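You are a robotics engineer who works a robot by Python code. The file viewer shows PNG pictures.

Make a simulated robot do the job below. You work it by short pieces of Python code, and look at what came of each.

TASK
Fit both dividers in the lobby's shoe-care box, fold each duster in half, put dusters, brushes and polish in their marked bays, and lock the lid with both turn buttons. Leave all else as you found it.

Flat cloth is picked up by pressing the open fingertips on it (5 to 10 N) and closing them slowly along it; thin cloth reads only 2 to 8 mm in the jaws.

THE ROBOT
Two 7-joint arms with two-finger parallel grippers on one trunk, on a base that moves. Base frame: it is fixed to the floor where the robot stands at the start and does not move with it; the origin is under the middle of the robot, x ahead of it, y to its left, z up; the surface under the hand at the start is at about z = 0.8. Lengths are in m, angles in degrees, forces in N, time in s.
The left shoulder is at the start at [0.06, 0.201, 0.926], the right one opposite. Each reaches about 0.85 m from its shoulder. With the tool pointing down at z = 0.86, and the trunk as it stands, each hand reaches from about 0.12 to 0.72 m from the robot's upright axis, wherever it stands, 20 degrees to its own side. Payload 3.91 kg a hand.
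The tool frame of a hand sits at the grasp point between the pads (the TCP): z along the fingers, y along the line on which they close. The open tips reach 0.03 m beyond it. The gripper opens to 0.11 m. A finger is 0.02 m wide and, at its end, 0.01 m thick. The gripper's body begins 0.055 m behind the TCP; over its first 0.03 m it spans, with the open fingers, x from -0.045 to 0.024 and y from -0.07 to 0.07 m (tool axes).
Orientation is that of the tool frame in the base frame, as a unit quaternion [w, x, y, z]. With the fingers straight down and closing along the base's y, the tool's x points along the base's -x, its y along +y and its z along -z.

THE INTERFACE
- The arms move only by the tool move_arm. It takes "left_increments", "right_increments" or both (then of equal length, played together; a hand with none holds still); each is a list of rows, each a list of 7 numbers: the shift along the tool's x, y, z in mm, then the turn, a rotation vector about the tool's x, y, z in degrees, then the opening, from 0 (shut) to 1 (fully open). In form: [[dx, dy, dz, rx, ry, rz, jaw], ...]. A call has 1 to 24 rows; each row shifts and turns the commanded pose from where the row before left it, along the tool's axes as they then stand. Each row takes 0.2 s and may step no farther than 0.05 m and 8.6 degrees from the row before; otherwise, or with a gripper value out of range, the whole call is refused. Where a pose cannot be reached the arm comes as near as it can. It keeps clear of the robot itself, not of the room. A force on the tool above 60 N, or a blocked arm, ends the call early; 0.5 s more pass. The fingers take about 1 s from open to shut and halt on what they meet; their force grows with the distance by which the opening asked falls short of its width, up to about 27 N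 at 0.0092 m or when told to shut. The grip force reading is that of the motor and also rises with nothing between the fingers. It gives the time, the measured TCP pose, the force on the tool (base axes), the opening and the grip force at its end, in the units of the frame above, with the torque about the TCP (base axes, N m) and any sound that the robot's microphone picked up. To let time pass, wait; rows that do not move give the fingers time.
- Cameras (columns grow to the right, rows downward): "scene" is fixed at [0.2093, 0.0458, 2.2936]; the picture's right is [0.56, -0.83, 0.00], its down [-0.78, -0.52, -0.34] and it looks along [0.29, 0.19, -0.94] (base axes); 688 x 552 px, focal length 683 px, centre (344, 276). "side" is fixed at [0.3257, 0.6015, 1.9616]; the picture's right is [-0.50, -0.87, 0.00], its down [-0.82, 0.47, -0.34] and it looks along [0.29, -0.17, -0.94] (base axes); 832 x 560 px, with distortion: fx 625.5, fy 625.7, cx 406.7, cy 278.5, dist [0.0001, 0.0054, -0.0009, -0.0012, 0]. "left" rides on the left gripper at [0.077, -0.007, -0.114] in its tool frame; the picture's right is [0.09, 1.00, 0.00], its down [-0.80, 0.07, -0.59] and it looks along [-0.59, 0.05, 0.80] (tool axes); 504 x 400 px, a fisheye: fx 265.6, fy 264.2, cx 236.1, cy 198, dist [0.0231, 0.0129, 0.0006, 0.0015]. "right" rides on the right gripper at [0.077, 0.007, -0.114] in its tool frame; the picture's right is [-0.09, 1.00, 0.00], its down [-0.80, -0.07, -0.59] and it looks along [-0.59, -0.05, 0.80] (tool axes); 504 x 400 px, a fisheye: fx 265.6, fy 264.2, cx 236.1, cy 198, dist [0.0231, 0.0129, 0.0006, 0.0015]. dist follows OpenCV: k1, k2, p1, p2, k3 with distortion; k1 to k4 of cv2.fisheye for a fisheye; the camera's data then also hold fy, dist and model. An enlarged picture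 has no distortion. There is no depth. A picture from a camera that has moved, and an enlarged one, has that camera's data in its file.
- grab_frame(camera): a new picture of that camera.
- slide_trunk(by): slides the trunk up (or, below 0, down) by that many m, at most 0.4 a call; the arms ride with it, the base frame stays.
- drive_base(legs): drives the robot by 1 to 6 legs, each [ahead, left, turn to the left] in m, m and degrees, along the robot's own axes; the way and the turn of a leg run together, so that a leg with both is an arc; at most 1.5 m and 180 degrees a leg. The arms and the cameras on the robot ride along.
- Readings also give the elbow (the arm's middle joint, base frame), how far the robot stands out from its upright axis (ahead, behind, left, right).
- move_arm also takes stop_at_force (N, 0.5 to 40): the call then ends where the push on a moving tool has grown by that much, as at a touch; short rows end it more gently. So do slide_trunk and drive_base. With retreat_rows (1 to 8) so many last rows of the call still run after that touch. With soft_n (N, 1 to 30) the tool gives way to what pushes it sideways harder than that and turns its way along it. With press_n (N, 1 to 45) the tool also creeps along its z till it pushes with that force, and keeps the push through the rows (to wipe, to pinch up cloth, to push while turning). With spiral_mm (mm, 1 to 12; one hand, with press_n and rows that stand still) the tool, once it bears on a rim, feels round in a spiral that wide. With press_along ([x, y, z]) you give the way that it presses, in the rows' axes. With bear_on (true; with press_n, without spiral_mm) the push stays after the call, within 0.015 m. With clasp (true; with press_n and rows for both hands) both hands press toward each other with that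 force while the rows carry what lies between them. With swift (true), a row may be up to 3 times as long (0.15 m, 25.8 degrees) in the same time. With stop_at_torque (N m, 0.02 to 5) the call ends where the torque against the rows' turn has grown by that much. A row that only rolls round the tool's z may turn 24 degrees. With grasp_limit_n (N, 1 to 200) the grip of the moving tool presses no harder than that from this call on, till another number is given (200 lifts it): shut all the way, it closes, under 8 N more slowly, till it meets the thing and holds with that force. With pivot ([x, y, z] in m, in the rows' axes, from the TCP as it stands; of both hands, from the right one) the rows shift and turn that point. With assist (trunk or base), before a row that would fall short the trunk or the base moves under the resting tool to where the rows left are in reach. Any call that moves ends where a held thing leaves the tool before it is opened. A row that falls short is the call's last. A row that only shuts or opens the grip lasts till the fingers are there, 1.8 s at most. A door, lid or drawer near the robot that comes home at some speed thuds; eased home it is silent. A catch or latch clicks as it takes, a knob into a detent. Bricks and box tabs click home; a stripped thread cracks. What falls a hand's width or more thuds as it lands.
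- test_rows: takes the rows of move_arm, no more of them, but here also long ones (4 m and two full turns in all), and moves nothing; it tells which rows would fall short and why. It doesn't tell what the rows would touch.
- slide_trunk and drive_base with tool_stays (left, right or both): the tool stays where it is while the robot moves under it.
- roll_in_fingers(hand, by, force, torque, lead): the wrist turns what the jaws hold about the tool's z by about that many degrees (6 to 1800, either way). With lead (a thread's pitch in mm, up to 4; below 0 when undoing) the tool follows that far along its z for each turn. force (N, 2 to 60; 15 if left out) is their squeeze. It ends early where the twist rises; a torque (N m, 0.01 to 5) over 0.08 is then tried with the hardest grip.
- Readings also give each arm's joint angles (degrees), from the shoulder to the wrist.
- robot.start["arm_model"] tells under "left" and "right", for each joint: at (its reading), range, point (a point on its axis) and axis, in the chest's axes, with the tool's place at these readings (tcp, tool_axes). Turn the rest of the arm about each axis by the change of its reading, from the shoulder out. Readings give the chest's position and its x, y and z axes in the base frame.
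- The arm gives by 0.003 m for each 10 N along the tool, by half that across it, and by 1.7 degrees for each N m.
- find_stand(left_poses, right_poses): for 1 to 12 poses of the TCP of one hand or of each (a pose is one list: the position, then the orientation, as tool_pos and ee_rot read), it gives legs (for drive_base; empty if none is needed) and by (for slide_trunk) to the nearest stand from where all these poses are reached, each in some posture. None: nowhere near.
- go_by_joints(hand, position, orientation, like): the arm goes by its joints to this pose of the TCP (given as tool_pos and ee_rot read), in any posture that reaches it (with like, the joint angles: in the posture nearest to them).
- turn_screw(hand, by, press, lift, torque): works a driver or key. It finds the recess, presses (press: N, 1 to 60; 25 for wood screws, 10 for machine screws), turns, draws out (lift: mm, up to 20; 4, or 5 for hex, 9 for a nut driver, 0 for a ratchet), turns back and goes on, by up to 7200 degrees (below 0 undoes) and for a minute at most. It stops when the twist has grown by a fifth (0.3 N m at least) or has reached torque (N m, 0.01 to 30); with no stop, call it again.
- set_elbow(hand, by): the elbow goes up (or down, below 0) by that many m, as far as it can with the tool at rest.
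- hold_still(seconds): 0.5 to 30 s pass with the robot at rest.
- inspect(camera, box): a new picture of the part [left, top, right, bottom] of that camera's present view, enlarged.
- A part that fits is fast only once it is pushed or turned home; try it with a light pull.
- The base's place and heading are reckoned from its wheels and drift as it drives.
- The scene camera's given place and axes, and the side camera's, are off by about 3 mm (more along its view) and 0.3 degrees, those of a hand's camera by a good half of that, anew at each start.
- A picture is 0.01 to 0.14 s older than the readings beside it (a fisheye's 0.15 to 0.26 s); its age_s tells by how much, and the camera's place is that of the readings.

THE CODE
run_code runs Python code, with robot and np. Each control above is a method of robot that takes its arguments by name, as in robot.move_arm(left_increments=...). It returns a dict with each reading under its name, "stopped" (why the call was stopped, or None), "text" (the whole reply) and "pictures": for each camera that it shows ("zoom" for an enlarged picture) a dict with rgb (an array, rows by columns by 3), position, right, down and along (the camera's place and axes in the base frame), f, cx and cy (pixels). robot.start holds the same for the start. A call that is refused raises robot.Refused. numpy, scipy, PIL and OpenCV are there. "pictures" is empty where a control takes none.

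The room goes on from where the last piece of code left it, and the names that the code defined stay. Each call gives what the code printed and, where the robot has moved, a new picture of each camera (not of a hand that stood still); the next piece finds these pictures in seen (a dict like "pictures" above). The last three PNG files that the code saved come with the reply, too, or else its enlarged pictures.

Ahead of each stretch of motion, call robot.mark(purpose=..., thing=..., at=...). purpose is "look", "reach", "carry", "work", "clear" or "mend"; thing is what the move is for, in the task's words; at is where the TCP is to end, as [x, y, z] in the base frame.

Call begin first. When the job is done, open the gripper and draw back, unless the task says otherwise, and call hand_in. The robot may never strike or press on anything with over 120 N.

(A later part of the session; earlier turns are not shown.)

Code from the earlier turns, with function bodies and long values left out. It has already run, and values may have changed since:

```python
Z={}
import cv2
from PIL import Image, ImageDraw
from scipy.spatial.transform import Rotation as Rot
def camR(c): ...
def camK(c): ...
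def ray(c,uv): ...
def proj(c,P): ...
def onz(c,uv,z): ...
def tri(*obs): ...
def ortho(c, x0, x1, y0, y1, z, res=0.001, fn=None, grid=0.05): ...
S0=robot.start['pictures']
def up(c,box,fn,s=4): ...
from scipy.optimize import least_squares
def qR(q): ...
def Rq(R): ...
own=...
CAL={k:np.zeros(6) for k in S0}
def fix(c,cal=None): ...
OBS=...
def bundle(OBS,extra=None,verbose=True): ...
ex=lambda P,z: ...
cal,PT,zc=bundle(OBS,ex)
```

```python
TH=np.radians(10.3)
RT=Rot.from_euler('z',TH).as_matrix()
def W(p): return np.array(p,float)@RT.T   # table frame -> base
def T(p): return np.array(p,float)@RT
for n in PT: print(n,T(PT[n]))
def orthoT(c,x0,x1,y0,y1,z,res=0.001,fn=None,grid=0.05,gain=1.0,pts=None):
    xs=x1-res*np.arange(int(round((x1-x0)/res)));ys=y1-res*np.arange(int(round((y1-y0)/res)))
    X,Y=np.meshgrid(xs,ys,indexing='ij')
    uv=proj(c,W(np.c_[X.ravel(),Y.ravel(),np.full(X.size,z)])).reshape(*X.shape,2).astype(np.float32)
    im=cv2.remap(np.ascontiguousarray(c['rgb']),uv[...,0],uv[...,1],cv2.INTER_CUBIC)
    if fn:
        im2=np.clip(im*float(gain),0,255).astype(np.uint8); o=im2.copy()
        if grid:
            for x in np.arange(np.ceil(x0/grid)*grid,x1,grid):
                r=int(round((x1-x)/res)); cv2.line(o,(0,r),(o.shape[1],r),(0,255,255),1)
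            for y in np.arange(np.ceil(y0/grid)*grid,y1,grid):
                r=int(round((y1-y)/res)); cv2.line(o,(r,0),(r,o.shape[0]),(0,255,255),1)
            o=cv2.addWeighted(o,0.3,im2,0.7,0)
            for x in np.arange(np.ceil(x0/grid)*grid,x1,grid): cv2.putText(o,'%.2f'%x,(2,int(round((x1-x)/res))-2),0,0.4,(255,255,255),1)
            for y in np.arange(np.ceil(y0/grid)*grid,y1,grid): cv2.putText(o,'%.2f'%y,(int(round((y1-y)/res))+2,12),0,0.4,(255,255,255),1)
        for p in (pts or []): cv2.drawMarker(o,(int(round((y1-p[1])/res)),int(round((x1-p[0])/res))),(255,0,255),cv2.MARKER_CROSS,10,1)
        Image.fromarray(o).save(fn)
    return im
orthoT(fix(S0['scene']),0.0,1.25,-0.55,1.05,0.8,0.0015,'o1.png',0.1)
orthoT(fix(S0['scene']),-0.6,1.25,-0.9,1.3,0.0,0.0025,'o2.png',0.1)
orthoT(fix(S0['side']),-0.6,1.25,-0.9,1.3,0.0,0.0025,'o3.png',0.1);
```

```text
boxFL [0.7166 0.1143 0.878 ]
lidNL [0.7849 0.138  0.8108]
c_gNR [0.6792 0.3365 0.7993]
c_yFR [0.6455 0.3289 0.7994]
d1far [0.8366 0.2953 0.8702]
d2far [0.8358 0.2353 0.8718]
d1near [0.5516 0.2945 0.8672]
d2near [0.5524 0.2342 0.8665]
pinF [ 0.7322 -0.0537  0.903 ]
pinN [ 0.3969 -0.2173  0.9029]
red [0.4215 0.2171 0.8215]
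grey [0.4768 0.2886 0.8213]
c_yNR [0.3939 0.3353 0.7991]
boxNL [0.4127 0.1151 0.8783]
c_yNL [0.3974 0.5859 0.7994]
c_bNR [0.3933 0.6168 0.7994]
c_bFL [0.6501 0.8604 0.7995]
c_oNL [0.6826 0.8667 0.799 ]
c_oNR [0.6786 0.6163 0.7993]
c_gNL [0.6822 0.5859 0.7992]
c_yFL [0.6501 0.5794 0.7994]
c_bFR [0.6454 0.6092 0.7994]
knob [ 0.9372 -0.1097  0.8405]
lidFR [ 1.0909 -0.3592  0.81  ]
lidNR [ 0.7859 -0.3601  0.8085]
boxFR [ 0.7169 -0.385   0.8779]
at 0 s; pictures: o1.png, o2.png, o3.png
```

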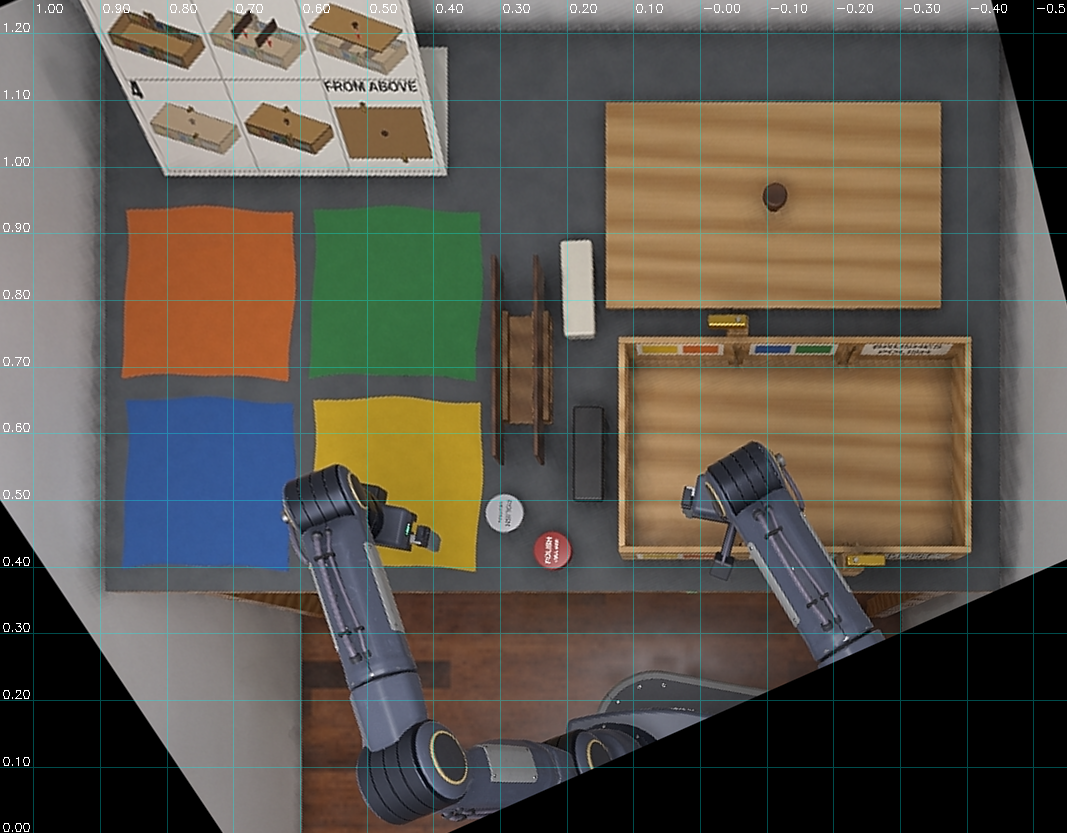

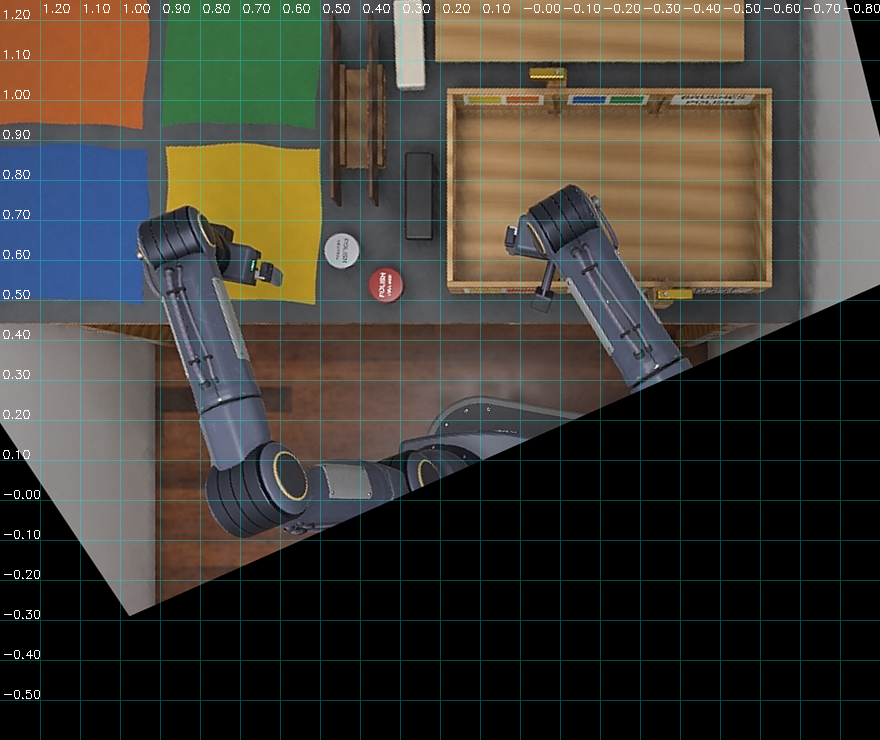

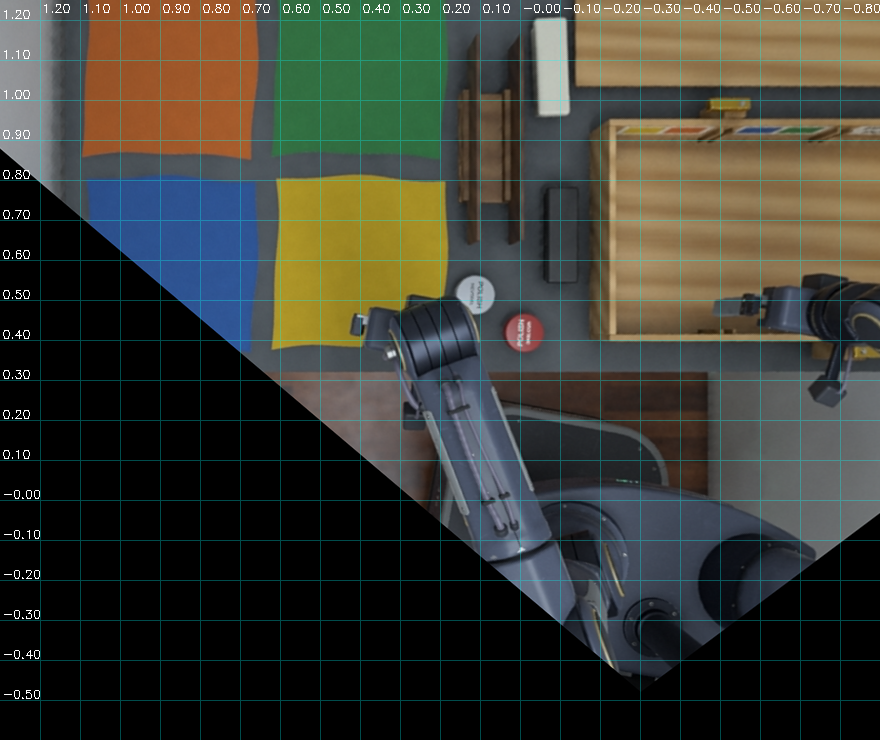

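```python
Z['p']=robot.inspect(camera='scene',box=[200,440,440,552])['pictures']['zoom']
Z['q']=robot.inspect(camera='side',box=[540,340,832,560])['pictures']['zoom']
for k,n in (('p','scene'),('q','side')): Z[k]['name']=n; Z[k]['Rt']=np.eye(3)
for z in (0.75,0.85,0.95): print(z,onz(fix(S0['side']),[(645,480),(660,450),(700,412),(750,385),(800,372),(640,510)],z))
```

```text
0.75 [[ 0.14    0.1993  0.75  ]
 [ 0.169   0.1421  0.75  ]
 [ 0.1868  0.0321  0.75  ]
 [ 0.179  -0.0851  0.75  ]
 [ 0.1498 -0.1868  0.75  ]
 [ 0.1028  0.239   0.75  ]]
0.85 [[ 0.1553  0.2325  0.85  ]
 [ 0.1819  0.1801  0.85  ]
 [ 0.1983  0.0792  0.85  ]
 [ 0.1911 -0.0284  0.85  ]
 [ 0.1643 -0.1217  0.85  ]
 [ 0.1212  0.2689  0.85  ]]
0.95 [[ 0.1707  0.2658  0.95  ]
 [ 0.1949  0.218   0.95  ]
 [ 0.2098  0.1262  0.95  ]
 [ 0.2032  0.0282  0.95  ]
 [ 0.1788 -0.0567  0.95  ]
 [ 0.1396  0.2989  0.95  ]]
at 0 s; pictures: 020_zoom.png, 021_zoom.png
```

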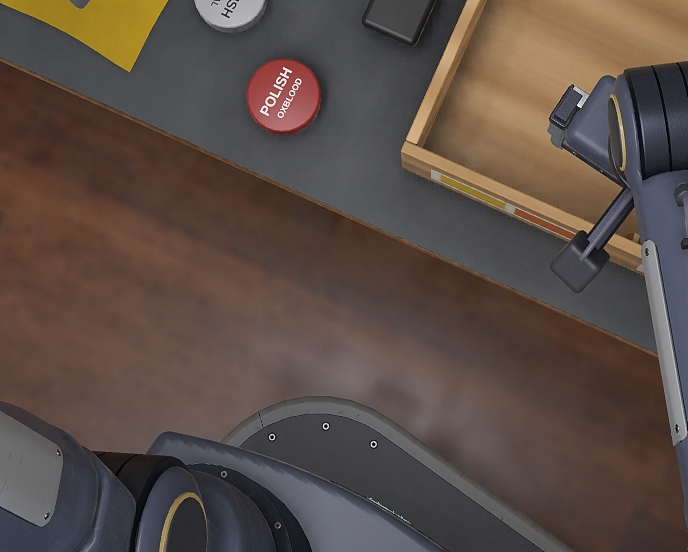

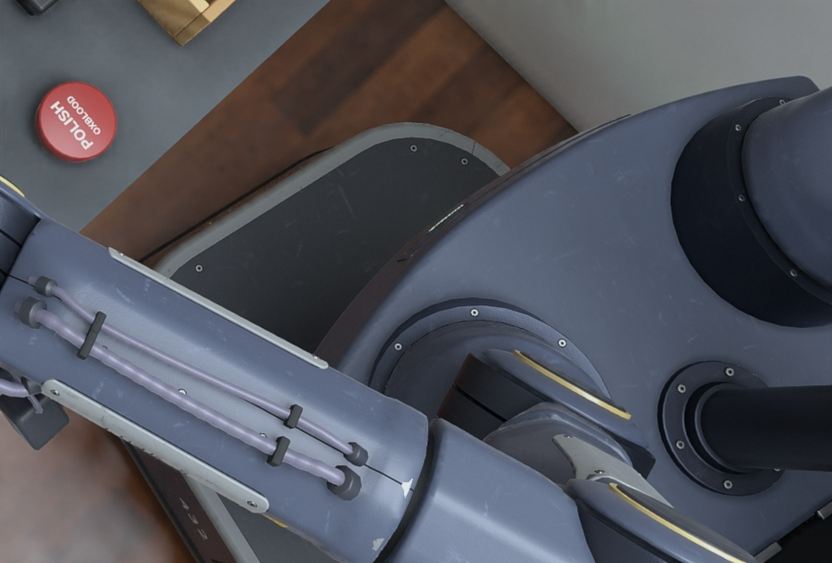

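```python
def zoom(cam,box):
    z=robot.inspect(camera=cam,box=[int(b) for b in box])['pictures']['zoom']; z['name']=cam
    z['Rt']=qR(ST[cam+'_ee_rot']) if cam in('left','right') else np.eye(3)
    return z
ST=dict(robot.start)
def zoomat(cam,pT,half,pic=None):
    c=fix(pic or S0[cam]); uv=proj(c,W(pT)); h,w=c['rgb'].shape[:2]
    hx=half;hy=half*h/w
    x=np.clip(uv[0],hx,w-hx);y=np.clip(uv[1],hy,h-hy)
    return zoom(cam,[x-hx,y-hy,x+hx,y+hy])
ims=[]
for b in (-0.053,-0.217):
    row=[]
    for cam in ('scene','side'):
        z=zoomat(cam,[0.70,b,0.87],45)
        orthoT(fix(z),0.67,0.75,b-0.04,b+0.04,0.872,0.0002,'t.png',0.01,1.6); row.append(np.array(Image.open('t.png')))
    ims.append(np.hstack(row))
Image.fromarray(np.vstack(ims)).save('o1.png')
ims=[]
for b in (-0.053,-0.217):
    row=[]
    for cam in ('scene','side','right'):
        z=zoomat(cam,[0.43,b,0.87],45)
        orthoT(fix(z),0.38,0.46,b-0.04,b+0.04,0.872,0.0002,'t.png',0.01,1.4); row.append(np.array(Image.open('t.png')))
    ims.append(np.hstack(row))
Image.fromarray(np.vstack(ims)).save('o2.png')
row=[]
for k in 'bc':
    orthoT(fix(Z[k]),0.53,0.86,0.14,0.33,0.868,0.0004,'t.png',0.02,1.8); row.append(np.array(Image.open('t.png')))
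Image.fromarray(np.hstack(row)).save('o3.png')
import os; os.remove('t.png')
```

```text
at 0 s; pictures: o1.png, o2.png, o3.png
```

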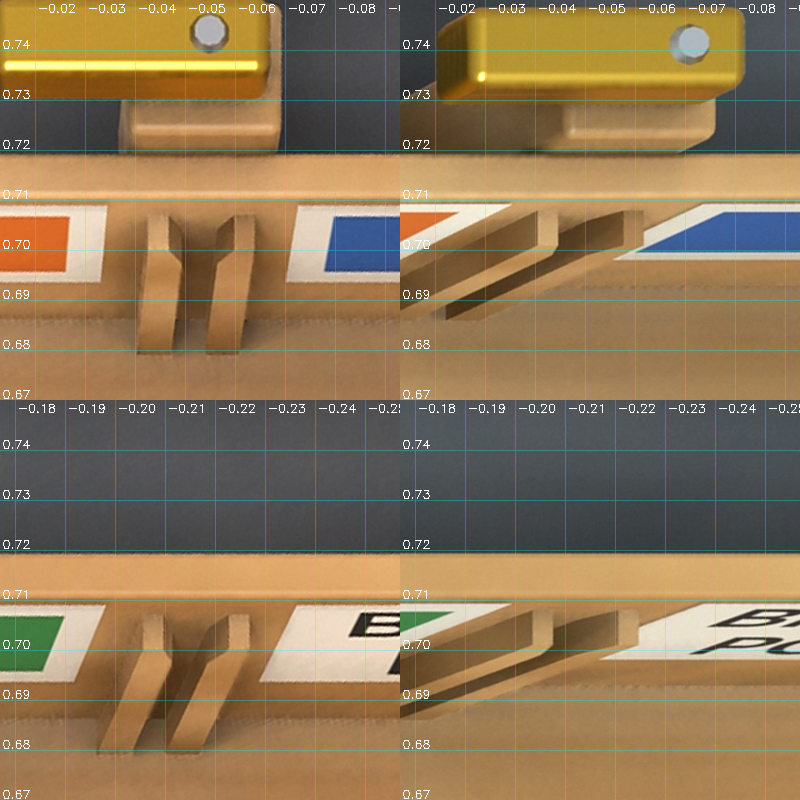

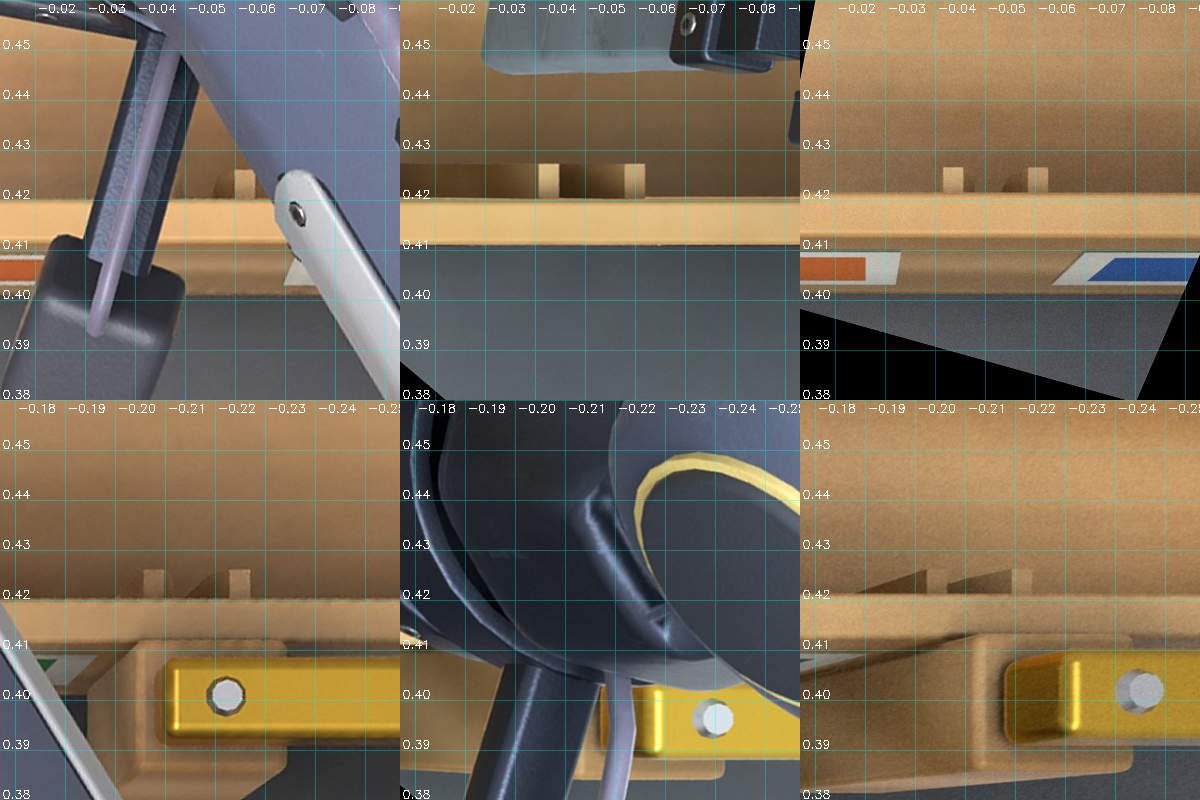

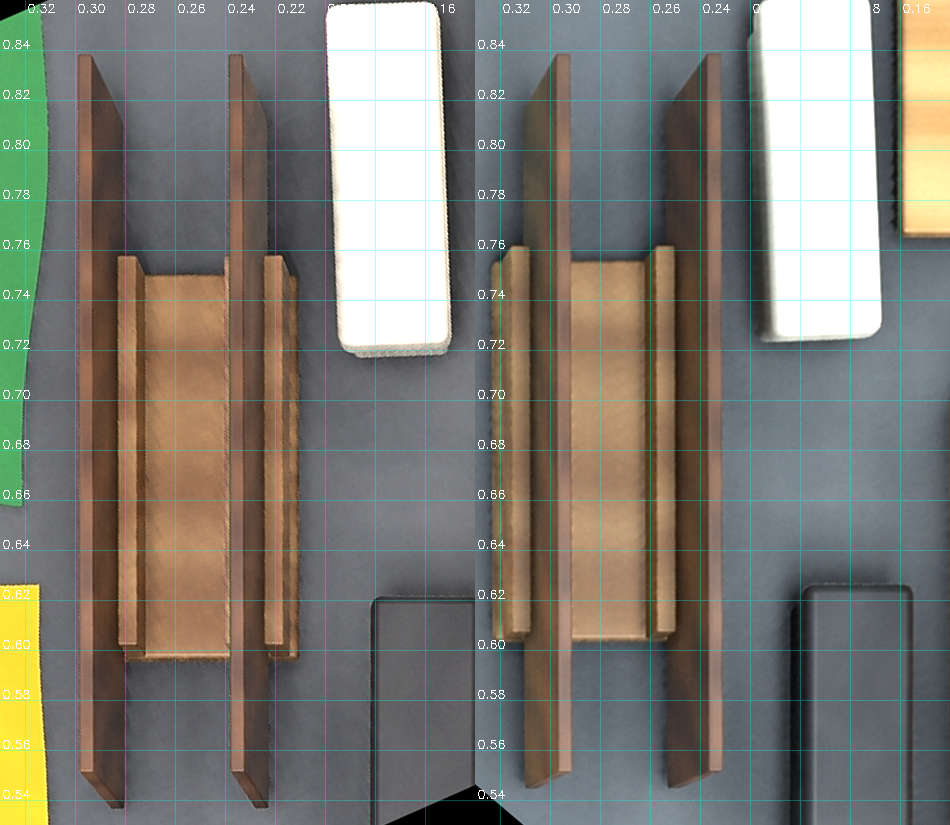

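```python
print('logo',tri((fix(Z['p']),(388,508)),(fix(Z['q']),(446,216))))
print('screw',tri((fix(Z['p']),(224,474)),(fix(Z['q']),(398,346))))
print('base screw',tri((fix(Z['p']),(374,444)),(fix(Z['q']),(199,268))))
AM=robot.start['arm_model']
def fk(h,q):
    m=AM[h]; R=np.eye(3); t=np.zeros(3); pts=[]
    for i in range(7):
        p=np.array(m['point'][i]); ax=np.array(m['axis'][i]); ax=ax/np.linalg.norm(ax)
        pts.append(R@p+t)
        Ri=Rot.from_rotvec(ax*np.radians(q[i]-m['at'][i])).as_matrix()
        t=R@(p-Ri@p)+t; R=R@Ri
    return R@np.array(m['tcp'])+t, R@np.array(m['tool_axes']).T, np.array(pts)
def ik(h,p,R,base,zc,q0=None):
    # p,R in table frame; base=(a,b,heading deg in the table frame)
    Rb=Rot.from_euler('z',base[2],degrees=True).as_matrix(); o=np.array([base[0],base[1],zc])
    pc=Rb.T@(np.array(p)-o); Rc=Rb.T@R; rg=np.array(AM[h]['range']); q0=np.array(q0 if q0 is not None else AM[h]['at'],float)
    def f(q):
        a,B,_=fk(h,q); return np.r_[(a-pc)*1000,np.degrees(Rot.from_matrix(B@Rc.T).as_rotvec())*2,(q-q0)*0.003]
    s=least_squares(f,np.clip(q0,rg[:,0]+3,rg[:,1]-3),bounds=(rg[:,0]+2,rg[:,1]-2))
    return s.x,np.linalg.norm(s.fun[:6]),fk(h,s.x)[2]@Rb.T+o
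R0=np.diag([-1.,1,-1])
def HR(yaw=0,pitch=0,roll=0):
    # table frame: yaw about z; pitch>0 leans the fingers away from the robot (+a); roll>0 leans the fingers to the left (+b)
    return Rot.from_euler('x',roll,degrees=True).as_matrix()@Rot.from_euler('y',-pitch,degrees=True).as_matrix()@Rot.from_euler('z',yaw,degrees=True).as_matrix()@R0
print(HR(0,20,0)[:,2],HR(0,0,20)[:,2])
for h in('left','right'):
    P=fk(h,AM[h]['at'])[2]; print(h,np.linalg.norm(P[3]-P[1]),np.linalg.norm(P[5]-P[3]))
for zc in (0.93,1.0,1.05):
  print('chest',zc)
  for n,h,p in [('div1','right',(0.695,0.295,0.868)),('div1up','right',(0.695,0.295,0.96)),('slot2','right',(0.5645,-0.216,0.868)),('slot2up','right',(0.5645,-0.216,0.96)),('green','left',(0.81,0.46,0.83)),('orange','left',(0.81,0.74,0.83)),('orangeup','left',(0.81,0.74,0.97)),('blue','left',(0.52,0.74,0.83)),('yellow','left',(0.52,0.46,0.83))]:
    q,e,P=ik(h,p,HR(),(0.15,0.36,0),zc); print(n,np.round(q),round(e,1),P[3])
```

```text
logo (array([0.1792, 0.0604, 0.7219]), [0.8, 0.8])
screw (array([0.1321, 0.1716, 0.7795]), [0.4, 0.4])
base screw (array([0.2104, 0.1093, 0.2476]), [0.2, 0.2])
[ 0.342   0.     -0.9397] [ 0.      0.342  -0.9397]
left 0.33806817359816643 0.31205674163523534
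right 0.33799150876908135 0.311968684325847
chest 0.93
div1 [-24.  46.  -6.  72. -16.  69.  26.] 0.0 [0.4319 0.1689 1.1837]
div1up [-26.  42.  -6.  62. -15.  84.  24.] 0.0 [0.4126 0.1669 1.1995]
slot2 [ 30.  28. -16.  69.  -8.  70. -42.] 0.0 [ 0.3465 -0.0211  1.1818]
slot2up [ 26.  25. -18.  59.  -7.  84. -42.] 0.0 [ 0.3348 -0.0072  1.1969]
green [-13.  67.  -2.  36. -18.  82.  15.] 0.0 [0.5118 0.5409 1.0789]
orange [ 12.  64.  -2.  24. -18.  88. -13.] 0.0 [0.506  0.6707 1.0477]
orangeup [  8.  62.  -6.   4. -15. 105. -16.] 12.1 [0.5045 0.652  1.0662]
blue [ 23.  13.  -1. 110. -24.  51.  -9.] 0.0 [0.2794 0.7007 1.2298]
yellow [-18.  25.   5. 116. -27.  50.  43.] 0.0 [0.3436 0.6232 1.2341]
chest 1.0
div1 [-21.  51.  -6.  77. -17.  60.  27.] 0.0 [0.4545 0.1748 1.2314]
div1up [-24.  45.  -6.  70. -15.  73.  25.] 0.0 [0.426  0.1677 1.2588]
slot2 [ 35.  33. -12.  74.  -9.  60. -41.] 0.0 [ 0.3598 -0.0397  1.2292]
slot2up [ 29.  27. -17.  67.  -7.  73. -42.] 0.0 [ 0.3428 -0.0166  1.2569]
green [-11.  71.  -3.  40. -18.  73.  16.] 0.0 [0.5224 0.5412 1.1249]
orange [ 14.  67.  -2.  30. -18.  78. -12.] 0.0 [0.5109 0.6766 1.0976]
orangeup [ 10.  68.  -3.   4. -18. 103. -16.] 0.8 [0.5168 0.6561 1.1016]
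blue [ 22.  22.  -5. 113. -26.  39.  -8.] 0.0 [0.3263 0.7132 1.2782]
yellow [-26.  35.  -8. 119. -25.  35.  40.] 0.0 [0.3826 0.5761 1.29  ]
chest 1.05
div1 [-19.  56.  -6.  78. -18.  53.  27.] 0.0 [0.4728 0.1804 1.2598]
div1up [-23.  48.  -6.  74. -16.  65.  26.] 0.0 [0.4404 0.1709 1.2959]
slot2 [ 39.  38.  -9.  75. -11.  54. -39.] 0.0 [ 0.3696 -0.056   1.2569]
slot2up [ 32.  30. -14.  71.  -8.  66. -41.] 0.0 [ 0.3516 -0.0278  1.294 ]
green [ -9.  75.  -3.  41. -18.  68.  16.] 0.0 [0.531  0.5391 1.1502]
orange [ 16.  71.  -2.  30. -18.  74. -12.] 0.0 [0.5171 0.6783 1.1232]
orangeup [ 12.  64.  -2.  20. -18.  91. -13.] 0.0 [0.5064 0.668  1.1691]
blue [ 22.  30. -10. 113. -26.  30.  -8.] 0.0 [0.3651 0.7187 1.305 ]
yellow [-33.  45. -20. 120. -12.  24.  29.] 0.0 [0.409  0.5214 1.3201]
at 0 s; pictures: none, as the robot has not moved
```

```python
def upd(r,show=True):
    global ST
    for k,v in r.items():
        if k!='pictures': ST[k]=v
    for k,v in r.get('pictures',{}).items():
        if k in CAL: v['name']=k; v['Rt']=qR(ST[k+'_ee_rot']) if k in('left','right') else np.eye(3)
    if show: status(r)
    return r
def pose(h): return T(ST[h+'_tool_pos']), RT.T@qR(ST[h+'_ee_rot'])
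def angs(R):
    e=Rot.from_matrix(R@R0.T).as_euler('XYZ',degrees=True); return np.round([e[2],-e[1],e[0]],1)
def basepose():
    x,y,hd=ST['robot x, y, heading']; p=T([x,y,0]); return np.array([p[0],p[1],hd-np.degrees(TH)])
def status(r=None):
    print('t',ST['time'],'stopped:',r and r.get('stopped'),'base',basepose(),'chest z',ST['chest position'][2],'out',ST['stands out'])
    for h in('left','right'):
        p,R=pose(h); print(' ',h,p,angs(R),'F',np.round(T(ST[h+'_contact_force']),1),'M',np.round(T(ST[h+'_wrist_torque']),2),'w',ST[h+'_grip_width'],'gf',ST[h+'_gripper_force'],'q',np.round(ST[h+'_joint angles']),'el',T(ST[h+'_elbow']))
    if r:
        for l in r['text'].split('\n'):
            if not any(l.startswith(s) for s in('time','left_','right_','trunk tr','robot x','stands','chest')): print('  >',l)
def leg(to,frm=None):
    f=basepose() if frm is None else frm; th=np.radians(to[2]-f[2]); m=np.radians(f[2])+th/2
    d=np.array(to[:2])-f[:2]; s=np.sinc(th/2/np.pi)
    return [float((d[0]*np.cos(m)+d[1]*np.sin(m))/s),float((-d[0]*np.sin(m)+d[1]*np.cos(m))/s),float(np.degrees(th))]
def mark(purpose,thing,pT): robot.mark(purpose=purpose,thing=thing,at=[float(x) for x in W(pT)])
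def pic(cam):
    r=robot.grab_frame(camera=cam); v=r['pictures'][cam]; v['name']=cam; v['Rt']=qR(ST[cam+'_ee_rot']) if cam in('left','right') else np.eye(3); return v
print(leg((0.145,0.36,0)))
mark('reach','dividers',pose('right')[0])
r=upd(robot.drive_base(legs=[leg((0.145,0.36,0))],tool_stays='both'))
```

```text
[0.10897861622731156, 0.37145327306726555, 10.3]
t 8.5 stopped: None base [0.1415 0.3639 0.    ] chest z 0.9256 out [0.35, 0.29, 0.38, 0.48]
  left [0.4193 0.413  0.9997] [-10.2  -0.1   0.1] F [-0.1 -0.1  0.3] M [ 0.02 -0.01 -0.01] w 0.1101 gf 0.1 q [-10.   8.  41. 108. -18.  83.  46.] el [0.2469 0.6707 1.243 ]
  right [ 0.4439 -0.0438  0.9953] [-10.2  -0.2   0.3] F [ 0.1 -0.1 -0.1] M [0.01 0.01 0.  ] w 0.1101 gf 0.1 q [-12. -10. -28. 100. -24.  84.  -4.] el [0.1436 0.0349 1.234 ]
at 9 s; pictures: scene, side
```

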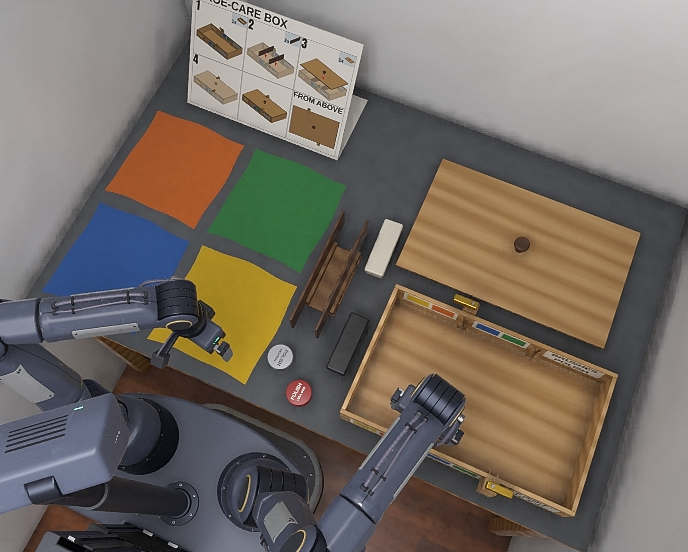

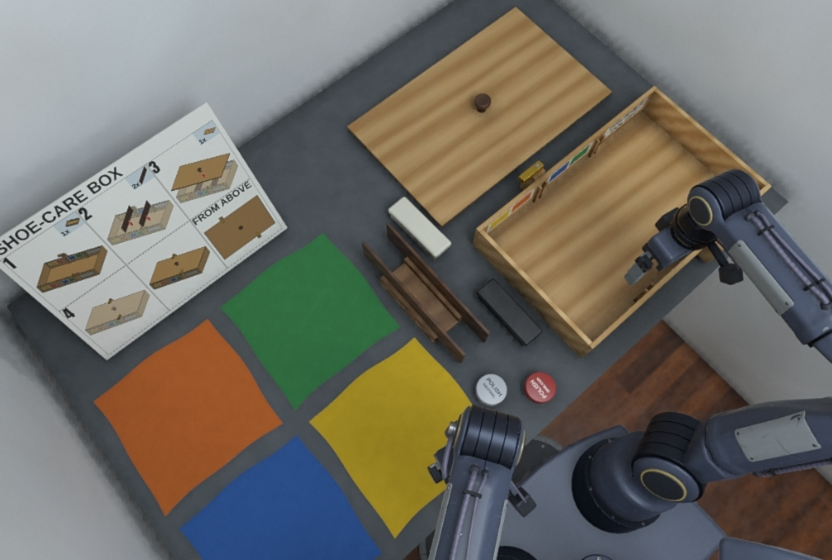

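```python
from scipy.spatial.transform import Slerp
JAW={'left':1.0,'right':1.0}
def densify(p0,R0_,j0,wps,blend):
    P=[np.array(p0,float)];Rs=[R0_];J=[j0]
    for w in wps:
        P.append(np.array(w[0],float) if w[0] is not None else P[-1]); Rs.append(w[1] if len(w)>1 and w[1] is not None else Rs[-1]); J.append(w[2] if len(w)>2 and w[2] is not None else J[-1])
    P=np.array(P); RR=Rot.from_matrix(np.array(Rs)); n=len(P)-1
    L=np.array([max(np.linalg.norm(P[i+1]-P[i]),1e-6) for i in range(n)])
    U=[0.];Q=[P[0]]
    for i in range(n):
        r0=min(blend,0.5*L[i],0.5*L[i-1]) if i>0 else 0; r1=min(blend,0.5*L[i],0.5*L[i+1]) if i<n-1 else 0
        for t in np.linspace(r0/L[i],1-r1/L[i],30)[1:]: U.append(i+t);Q.append(P[i]+t*(P[i+1]-P[i]))
        if r1>0:
            A=P[i+1]-(P[i+1]-P[i])*r1/L[i];C=P[i+1]+(P[i+2]-P[i+1])*r1/L[i+1];u0=i+1-r1/L[i];u1=i+1+r1/L[i+1]
            for t in np.linspace(0,1,16)[1:]: U.append((1-t)**2*u0+2*t*(1-t)*(i+1)+t*t*u1);Q.append((1-t)**2*A+2*t*(1-t)*P[i+1]+t*t*C)
    U=np.clip(np.array(U),0,n);Q=np.array(Q);sl=Slerp(np.arange(n+1),RR);Rq_=sl(U)
    return U,Q,sl,Rq_,np.array(J)
def mkrows(h,wps,step=0.04,ang=7.0,blend=0.04,n=None,start=None,ease=0.25):
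    p0,Rs=start if start else pose(h)
    U,Q,sl,Rq_,J=densify(p0,Rs,JAW[h],wps,blend)
    c=np.maximum(np.linalg.norm(np.diff(Q,axis=0),axis=1)/step,np.degrees((Rq_[:-1].inv()*Rq_[1:]).magnitude())/ang)+1e-9
    S=np.r_[0,np.cumsum(c)]
    e=min(ease,2.5/max(S[-1],1e-6)) if ease else 0
    need=max(1,int(np.ceil(S[-1]/(1-e))))
    if n is None: n=need
    t=np.linspace(0,1,n+1)
    if e>0: s=np.where(t<e,t*t/(2*e),np.where(t>1-e,1-e-(1-t)**2/(2*e),t-e/2))/(1-e)
    else: s=t
    s=s*S[-1]; u=np.interp(s,S,U); q=np.c_[[np.interp(s,S,Q[:,k]) for k in range(3)]].T; Rm=sl(u).as_matrix(); j=np.interp(u,np.arange(len(J)),J)
    rows=[]
    for i in range(n):
        rows.append([float(x) for x in np.r_[Rm[i].T@(q[i+1]-q[i])*1000,np.degrees(Rot.from_matrix(Rm[i].T@Rm[i+1]).as_rotvec()),np.clip(j[i+1],0,1)]])
    return rows
def run(show=True,**kw):
    r=robot.move_arm(**kw)
    for h in JAW:
        if kw.get(h+'_increments'): JAW[h]=kw[h+'_increments'][-1][6]
    return upd(r,show)
def go(h,wps,step=0.04,ang=7.0,blend=0.04,ease=0.25,tail=0,show=True,test=True,**kw):
    rows=mkrows(h,wps,step,ang,blend,ease=ease); rows+= [[0,0,0,0,0,0,rows[-1][6]]]*tail
    if test and len(rows)<=24:
        t=robot.test_rows(**{h+'_increments':rows})['text']
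        if not OKTXT(t): print('TEST:',t); raise RuntimeError('rows would fall short')
    while rows:
        r=run(show and len(rows)<=24,**{h+'_increments':rows[:24]},**kw); rows=rows[24:]
        if r['stopped'] and rows: status(r); break
    return r
rows=mkrows('right',[((0.695,0.235,0.935),HR(),0.36)]); print(len(rows))
print(robot.test_rows(right_increments=rows)['text'])
cr=pic('right'); cl=pic('left')
z=zoomat('right',[0.43,-0.053,0.87],45,cr)
orthoT(fix(z),0.38,0.46,-0.093,-0.013,0.872,0.0002,'o1.png',0.01,1.4)
z=zoomat('right',[0.43,-0.217,0.87],45,cr)
orthoT(fix(z),0.38,0.46,-0.257,-0.177,0.872,0.0002,'o2.png',0.01,1.4);
```

```text
13
every row is in reach
at 9 s; pictures: scene, side, o1.png, o2.png
```

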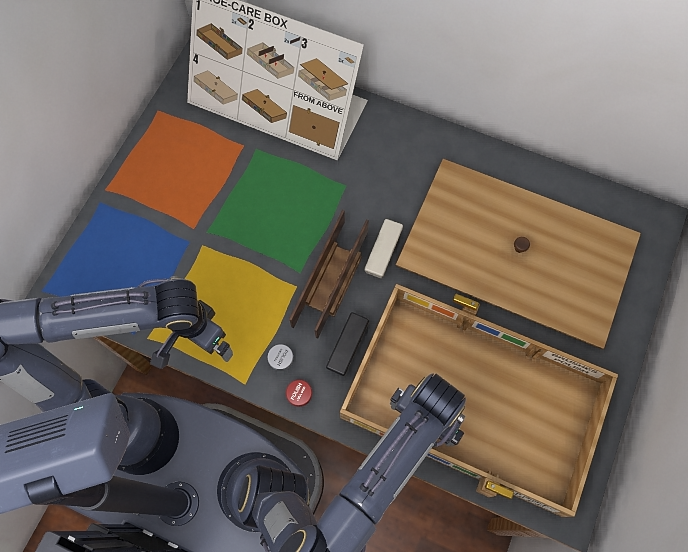

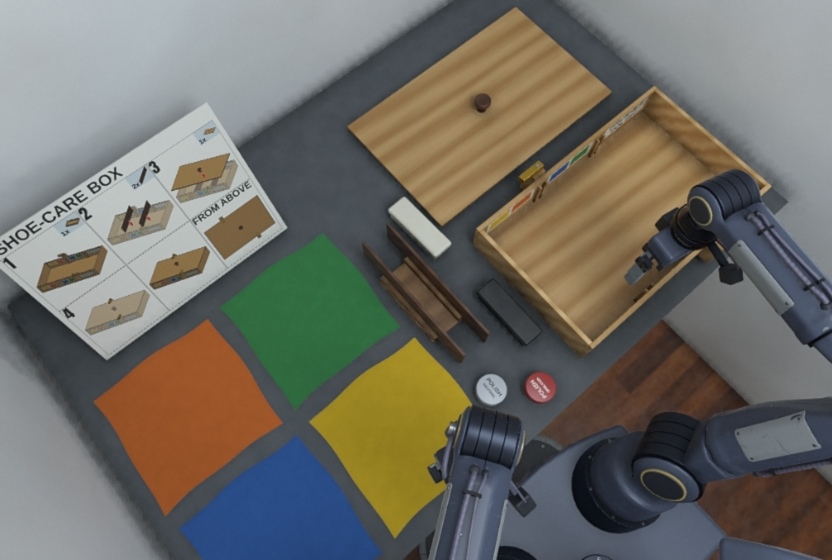

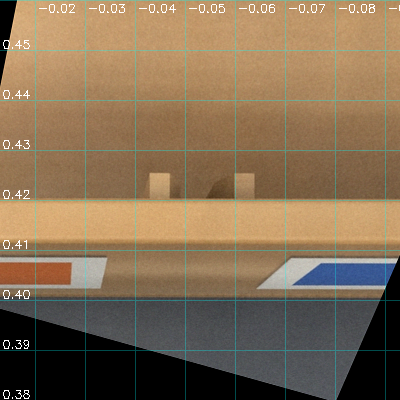

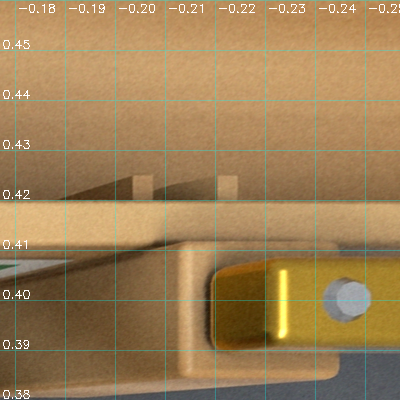

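```python
OKTXT=lambda t:'every row is in reach' in t
mark('reach','divider',(0.694,0.234,0.868))
r=go('right',[((0.694,0.234,0.975),HR(),0.36),((0.694,0.234,0.925),)])
```

```text
t 12.3 stopped: None base [0.1415 0.3638 0.    ] chest z 0.9257 out [0.6, 0.29, 0.38, 0.29]
  left [0.4194 0.4137 0.9996] [-10.2  -0.2   0. ] F [-0.3 -0.3  0.2] M [ 0.04 -0.03  0.  ] w 0.1101 gf 0.0 q [-10.   8.  41. 108. -18.  83.  46.] el [0.2459 0.6708 1.243 ]
  right [0.6933 0.2341 0.9258] [-0.2  0.1 -0. ] F [ 0.7 -0.2  0.2] M [0.01 0.08 0.  ] w 0.0402 gf 0.0 q [-23.  39. -12.  69. -12.  77.  16.] el [0.3991 0.149  1.201 ]
  > right joints allow a turn about the tool's z of: [180.0, -210.0]
at 12 s; pictures: scene, right, side
```

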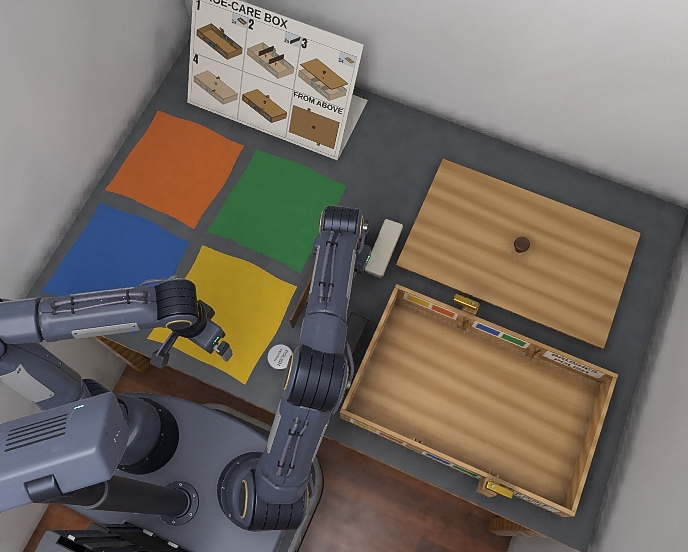

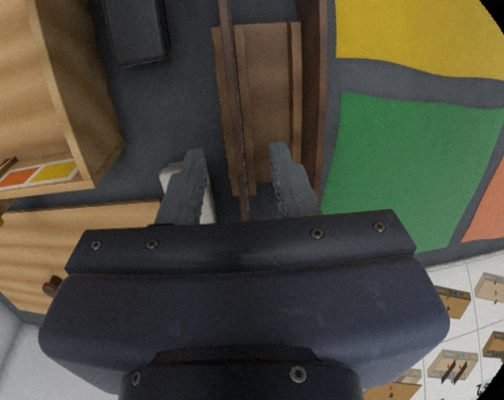

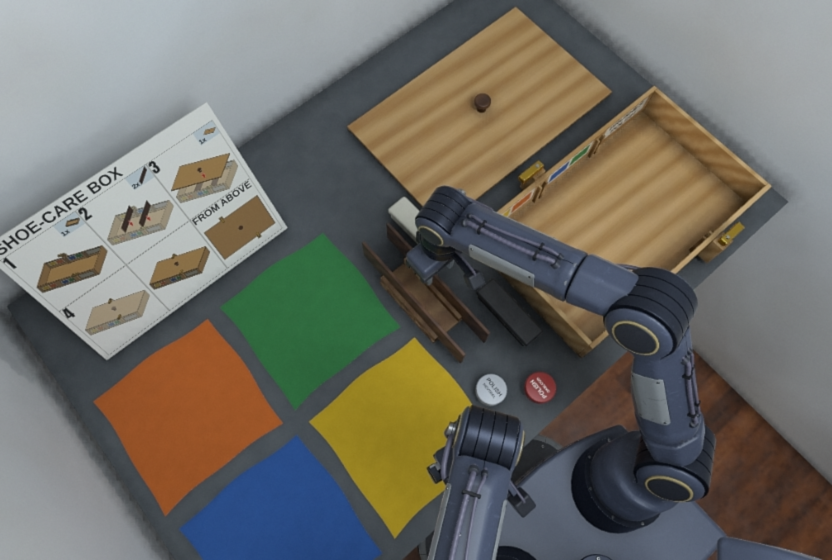

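```python
cr=pic('right')
z=zoom('right',[130,0,350,220])
orthoT(fix(z),0.58,0.86,0.17,0.33,0.868,0.0004,'o1.png',0.01,1.8)
# rack corner features
for n,o in dict(cleatR_near=((Z['b'],(296,419)),(Z['c'],(441,403))),cleatR_far=((Z['b'],(398,193)),(Z['c'],(275,221))),cleatL_near=((Z['b'],(206,377)),),).items():
    if len(o)>1: P,e=tri(*[(fix(c),uv) for c,uv in o]); print(n,T(P),e)
row=[]
for c in (z,Z['b'],Z['c']):
    orthoT(fix(c),0.59,0.79,0.20,0.33,0.808,0.0004,'o2.png',0.01,1.8); row.append(np.array(Image.open('o2.png')))
Image.fromarray(np.hstack(row)).save('o2.png')
```

```text
cleatR_near [0.6219 0.2305 0.7828] [1.0, 1.0]
cleatR_far [0.786  0.2319 0.7875] [1.2, 1.2]
at 12 s; pictures: o1.png, o2.png
```

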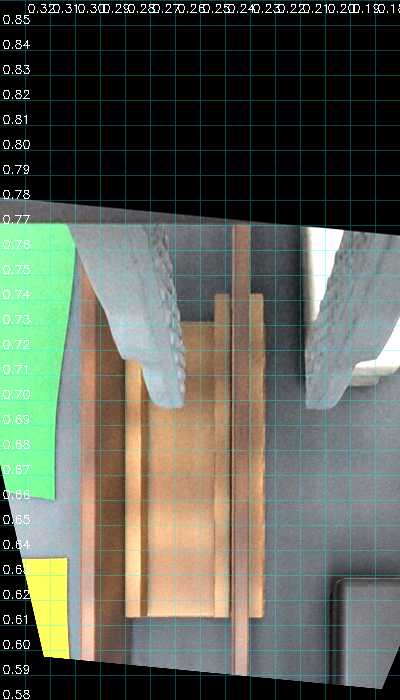

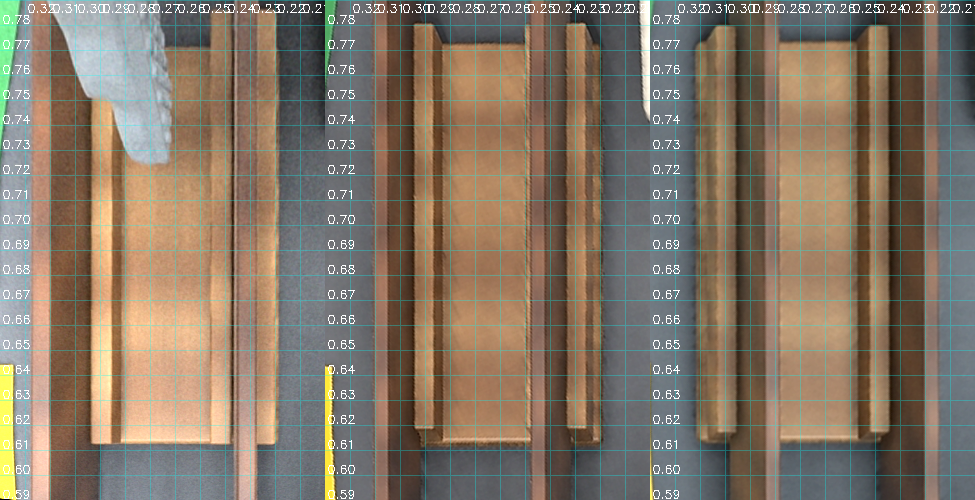

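```python
mark('reach','divider',(0.693,0.234,0.868))
rows=mkrows('right',[((0.693,0.234,0.868),HR(),0.25)],step=0.025)
rows+=[[0,0,0,0,0,0,0]]
r=run(right_increments=rows)
```

```text
t 14.2 stopped: None base [0.1415 0.3638 0.    ] chest z 0.9257 out [0.6, 0.29, 0.38, 0.29]
  left [0.4195 0.4137 0.9996] [-10.2  -0.2   0. ] F [-0.1 -0.2  0.2] M [ 0.02 -0.01  0.  ] w 0.1101 gf 0.1 q [-10.   8.  41. 108. -18.  83.  46.] el [0.2459 0.6708 1.243 ]
  right [0.6929 0.2339 0.8679] [ 0.3 -0.2  0. ] F [ 0.4 -0.1  0.1] M [ 0.02  0.08 -0.02] w 0.0054 gf 27.4 q [-21.  42. -12.  75. -12.  68.  16.] el [0.4137 0.1515 1.189 ]
  > right joints allow a turn about the tool's z of: [180.0, -210.0]
at 14 s; pictures: scene, right, side
```

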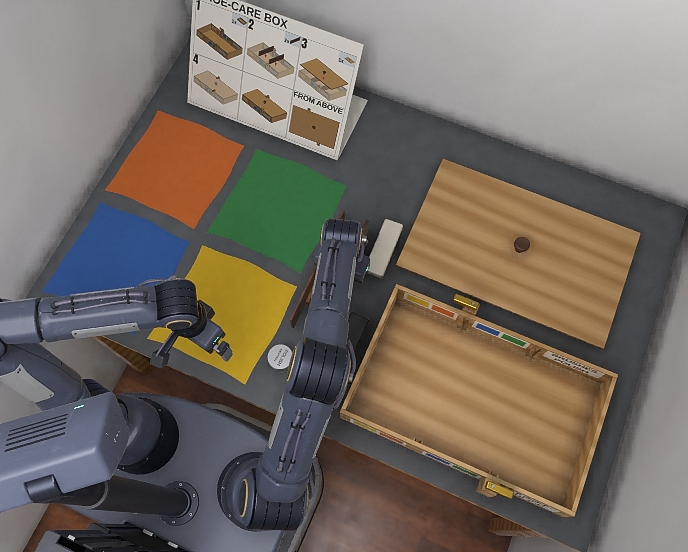

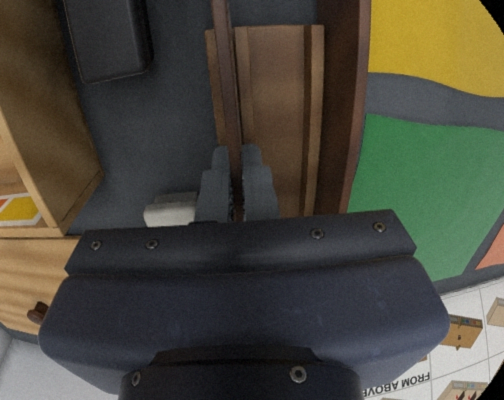

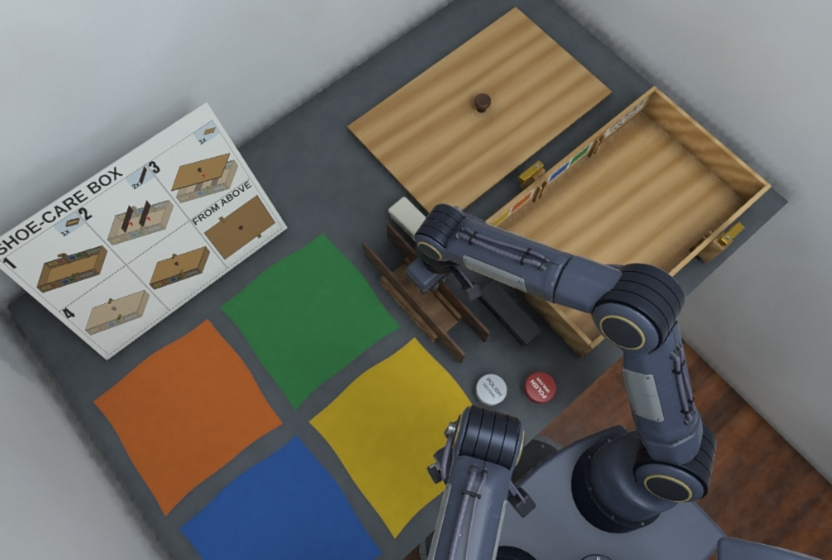

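```python
G2=pose('right')
mark('carry','divider',(0.5635,-0.217,0.868))
r=go('right',[((0.693,0.234,0.99),G2[1]),((0.5635,-0.217,0.99),G2[1]),((0.5635,-0.217,0.943),)],blend=0.05)
```

```text
t 18.7 stopped: None base [0.1415 0.3638 0.    ] chest z 0.9256 out [0.47, 0.29, 0.38, 0.64]
  left [0.4195 0.4126 0.9996] [-10.2  -0.2   0.2] F [-0.2 -0.2  0.2] M [ 0.03 -0.03 -0.01] w 0.1101 gf 0.0 q [-10.   8.  41. 108. -18.  83.  46.] el [0.2459 0.6708 1.243 ]
  right [ 0.5622 -0.2172  0.9441] [ 0.4 -0.1  0. ] F [ 0.4 -0.3 -0.2] M [0.04 0.04 0.  ] w 0.0054 gf 26.5 q [ 25.  26. -22.  59.  -5.  83. -44.] el [ 0.337  -0.0023  1.19  ]
  > right joints allow a turn about the tool's z of: [240.0, -130.0]
at 19 s; pictures: scene, right, side
```

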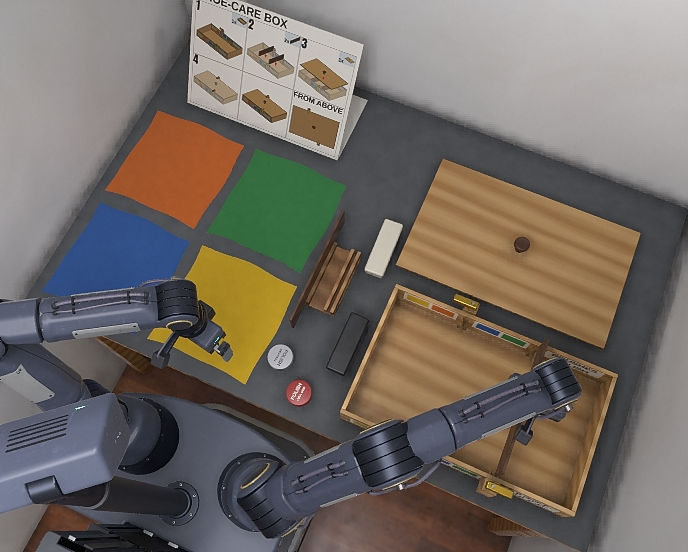

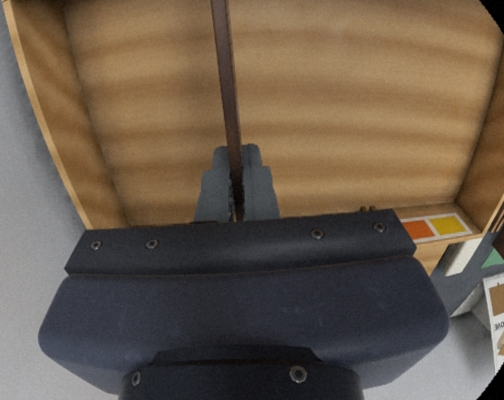

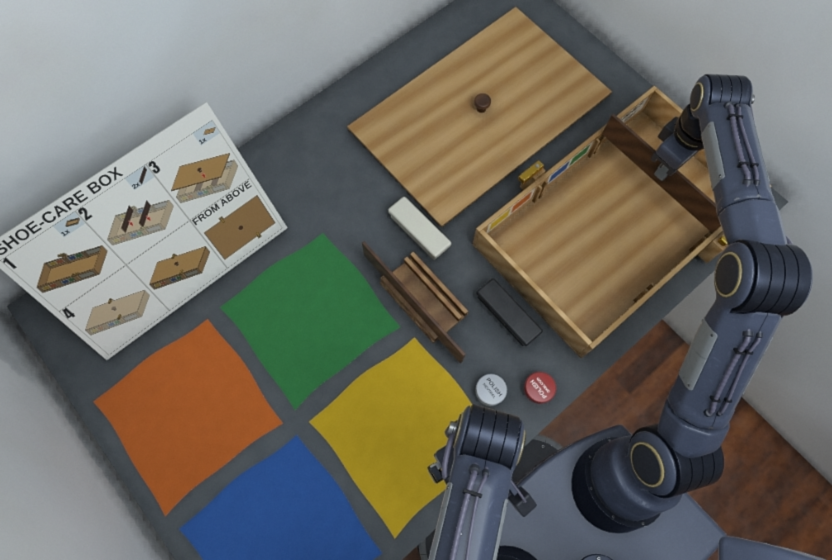

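```python
def endviews(b,zb=0.882):
    ims=[]
    for a0 in (0.67,0.39):
        row=[]
        for cam in ('scene','side'):
            z=zoomat(cam,[a0+0.035,b,0.89],50)
            orthoT(fix(z),a0,a0+0.08,b-0.05,b+0.04,zb,0.0002,'o1.png',0.01,2.0); row.append(np.array(Image.open('o1.png')))
        ims.append(np.hstack(row))
    Image.fromarray(np.vstack(ims)).save('o1.png')
endviews(-0.217)
```

```text
at 19 s; pictures: o1.png
```

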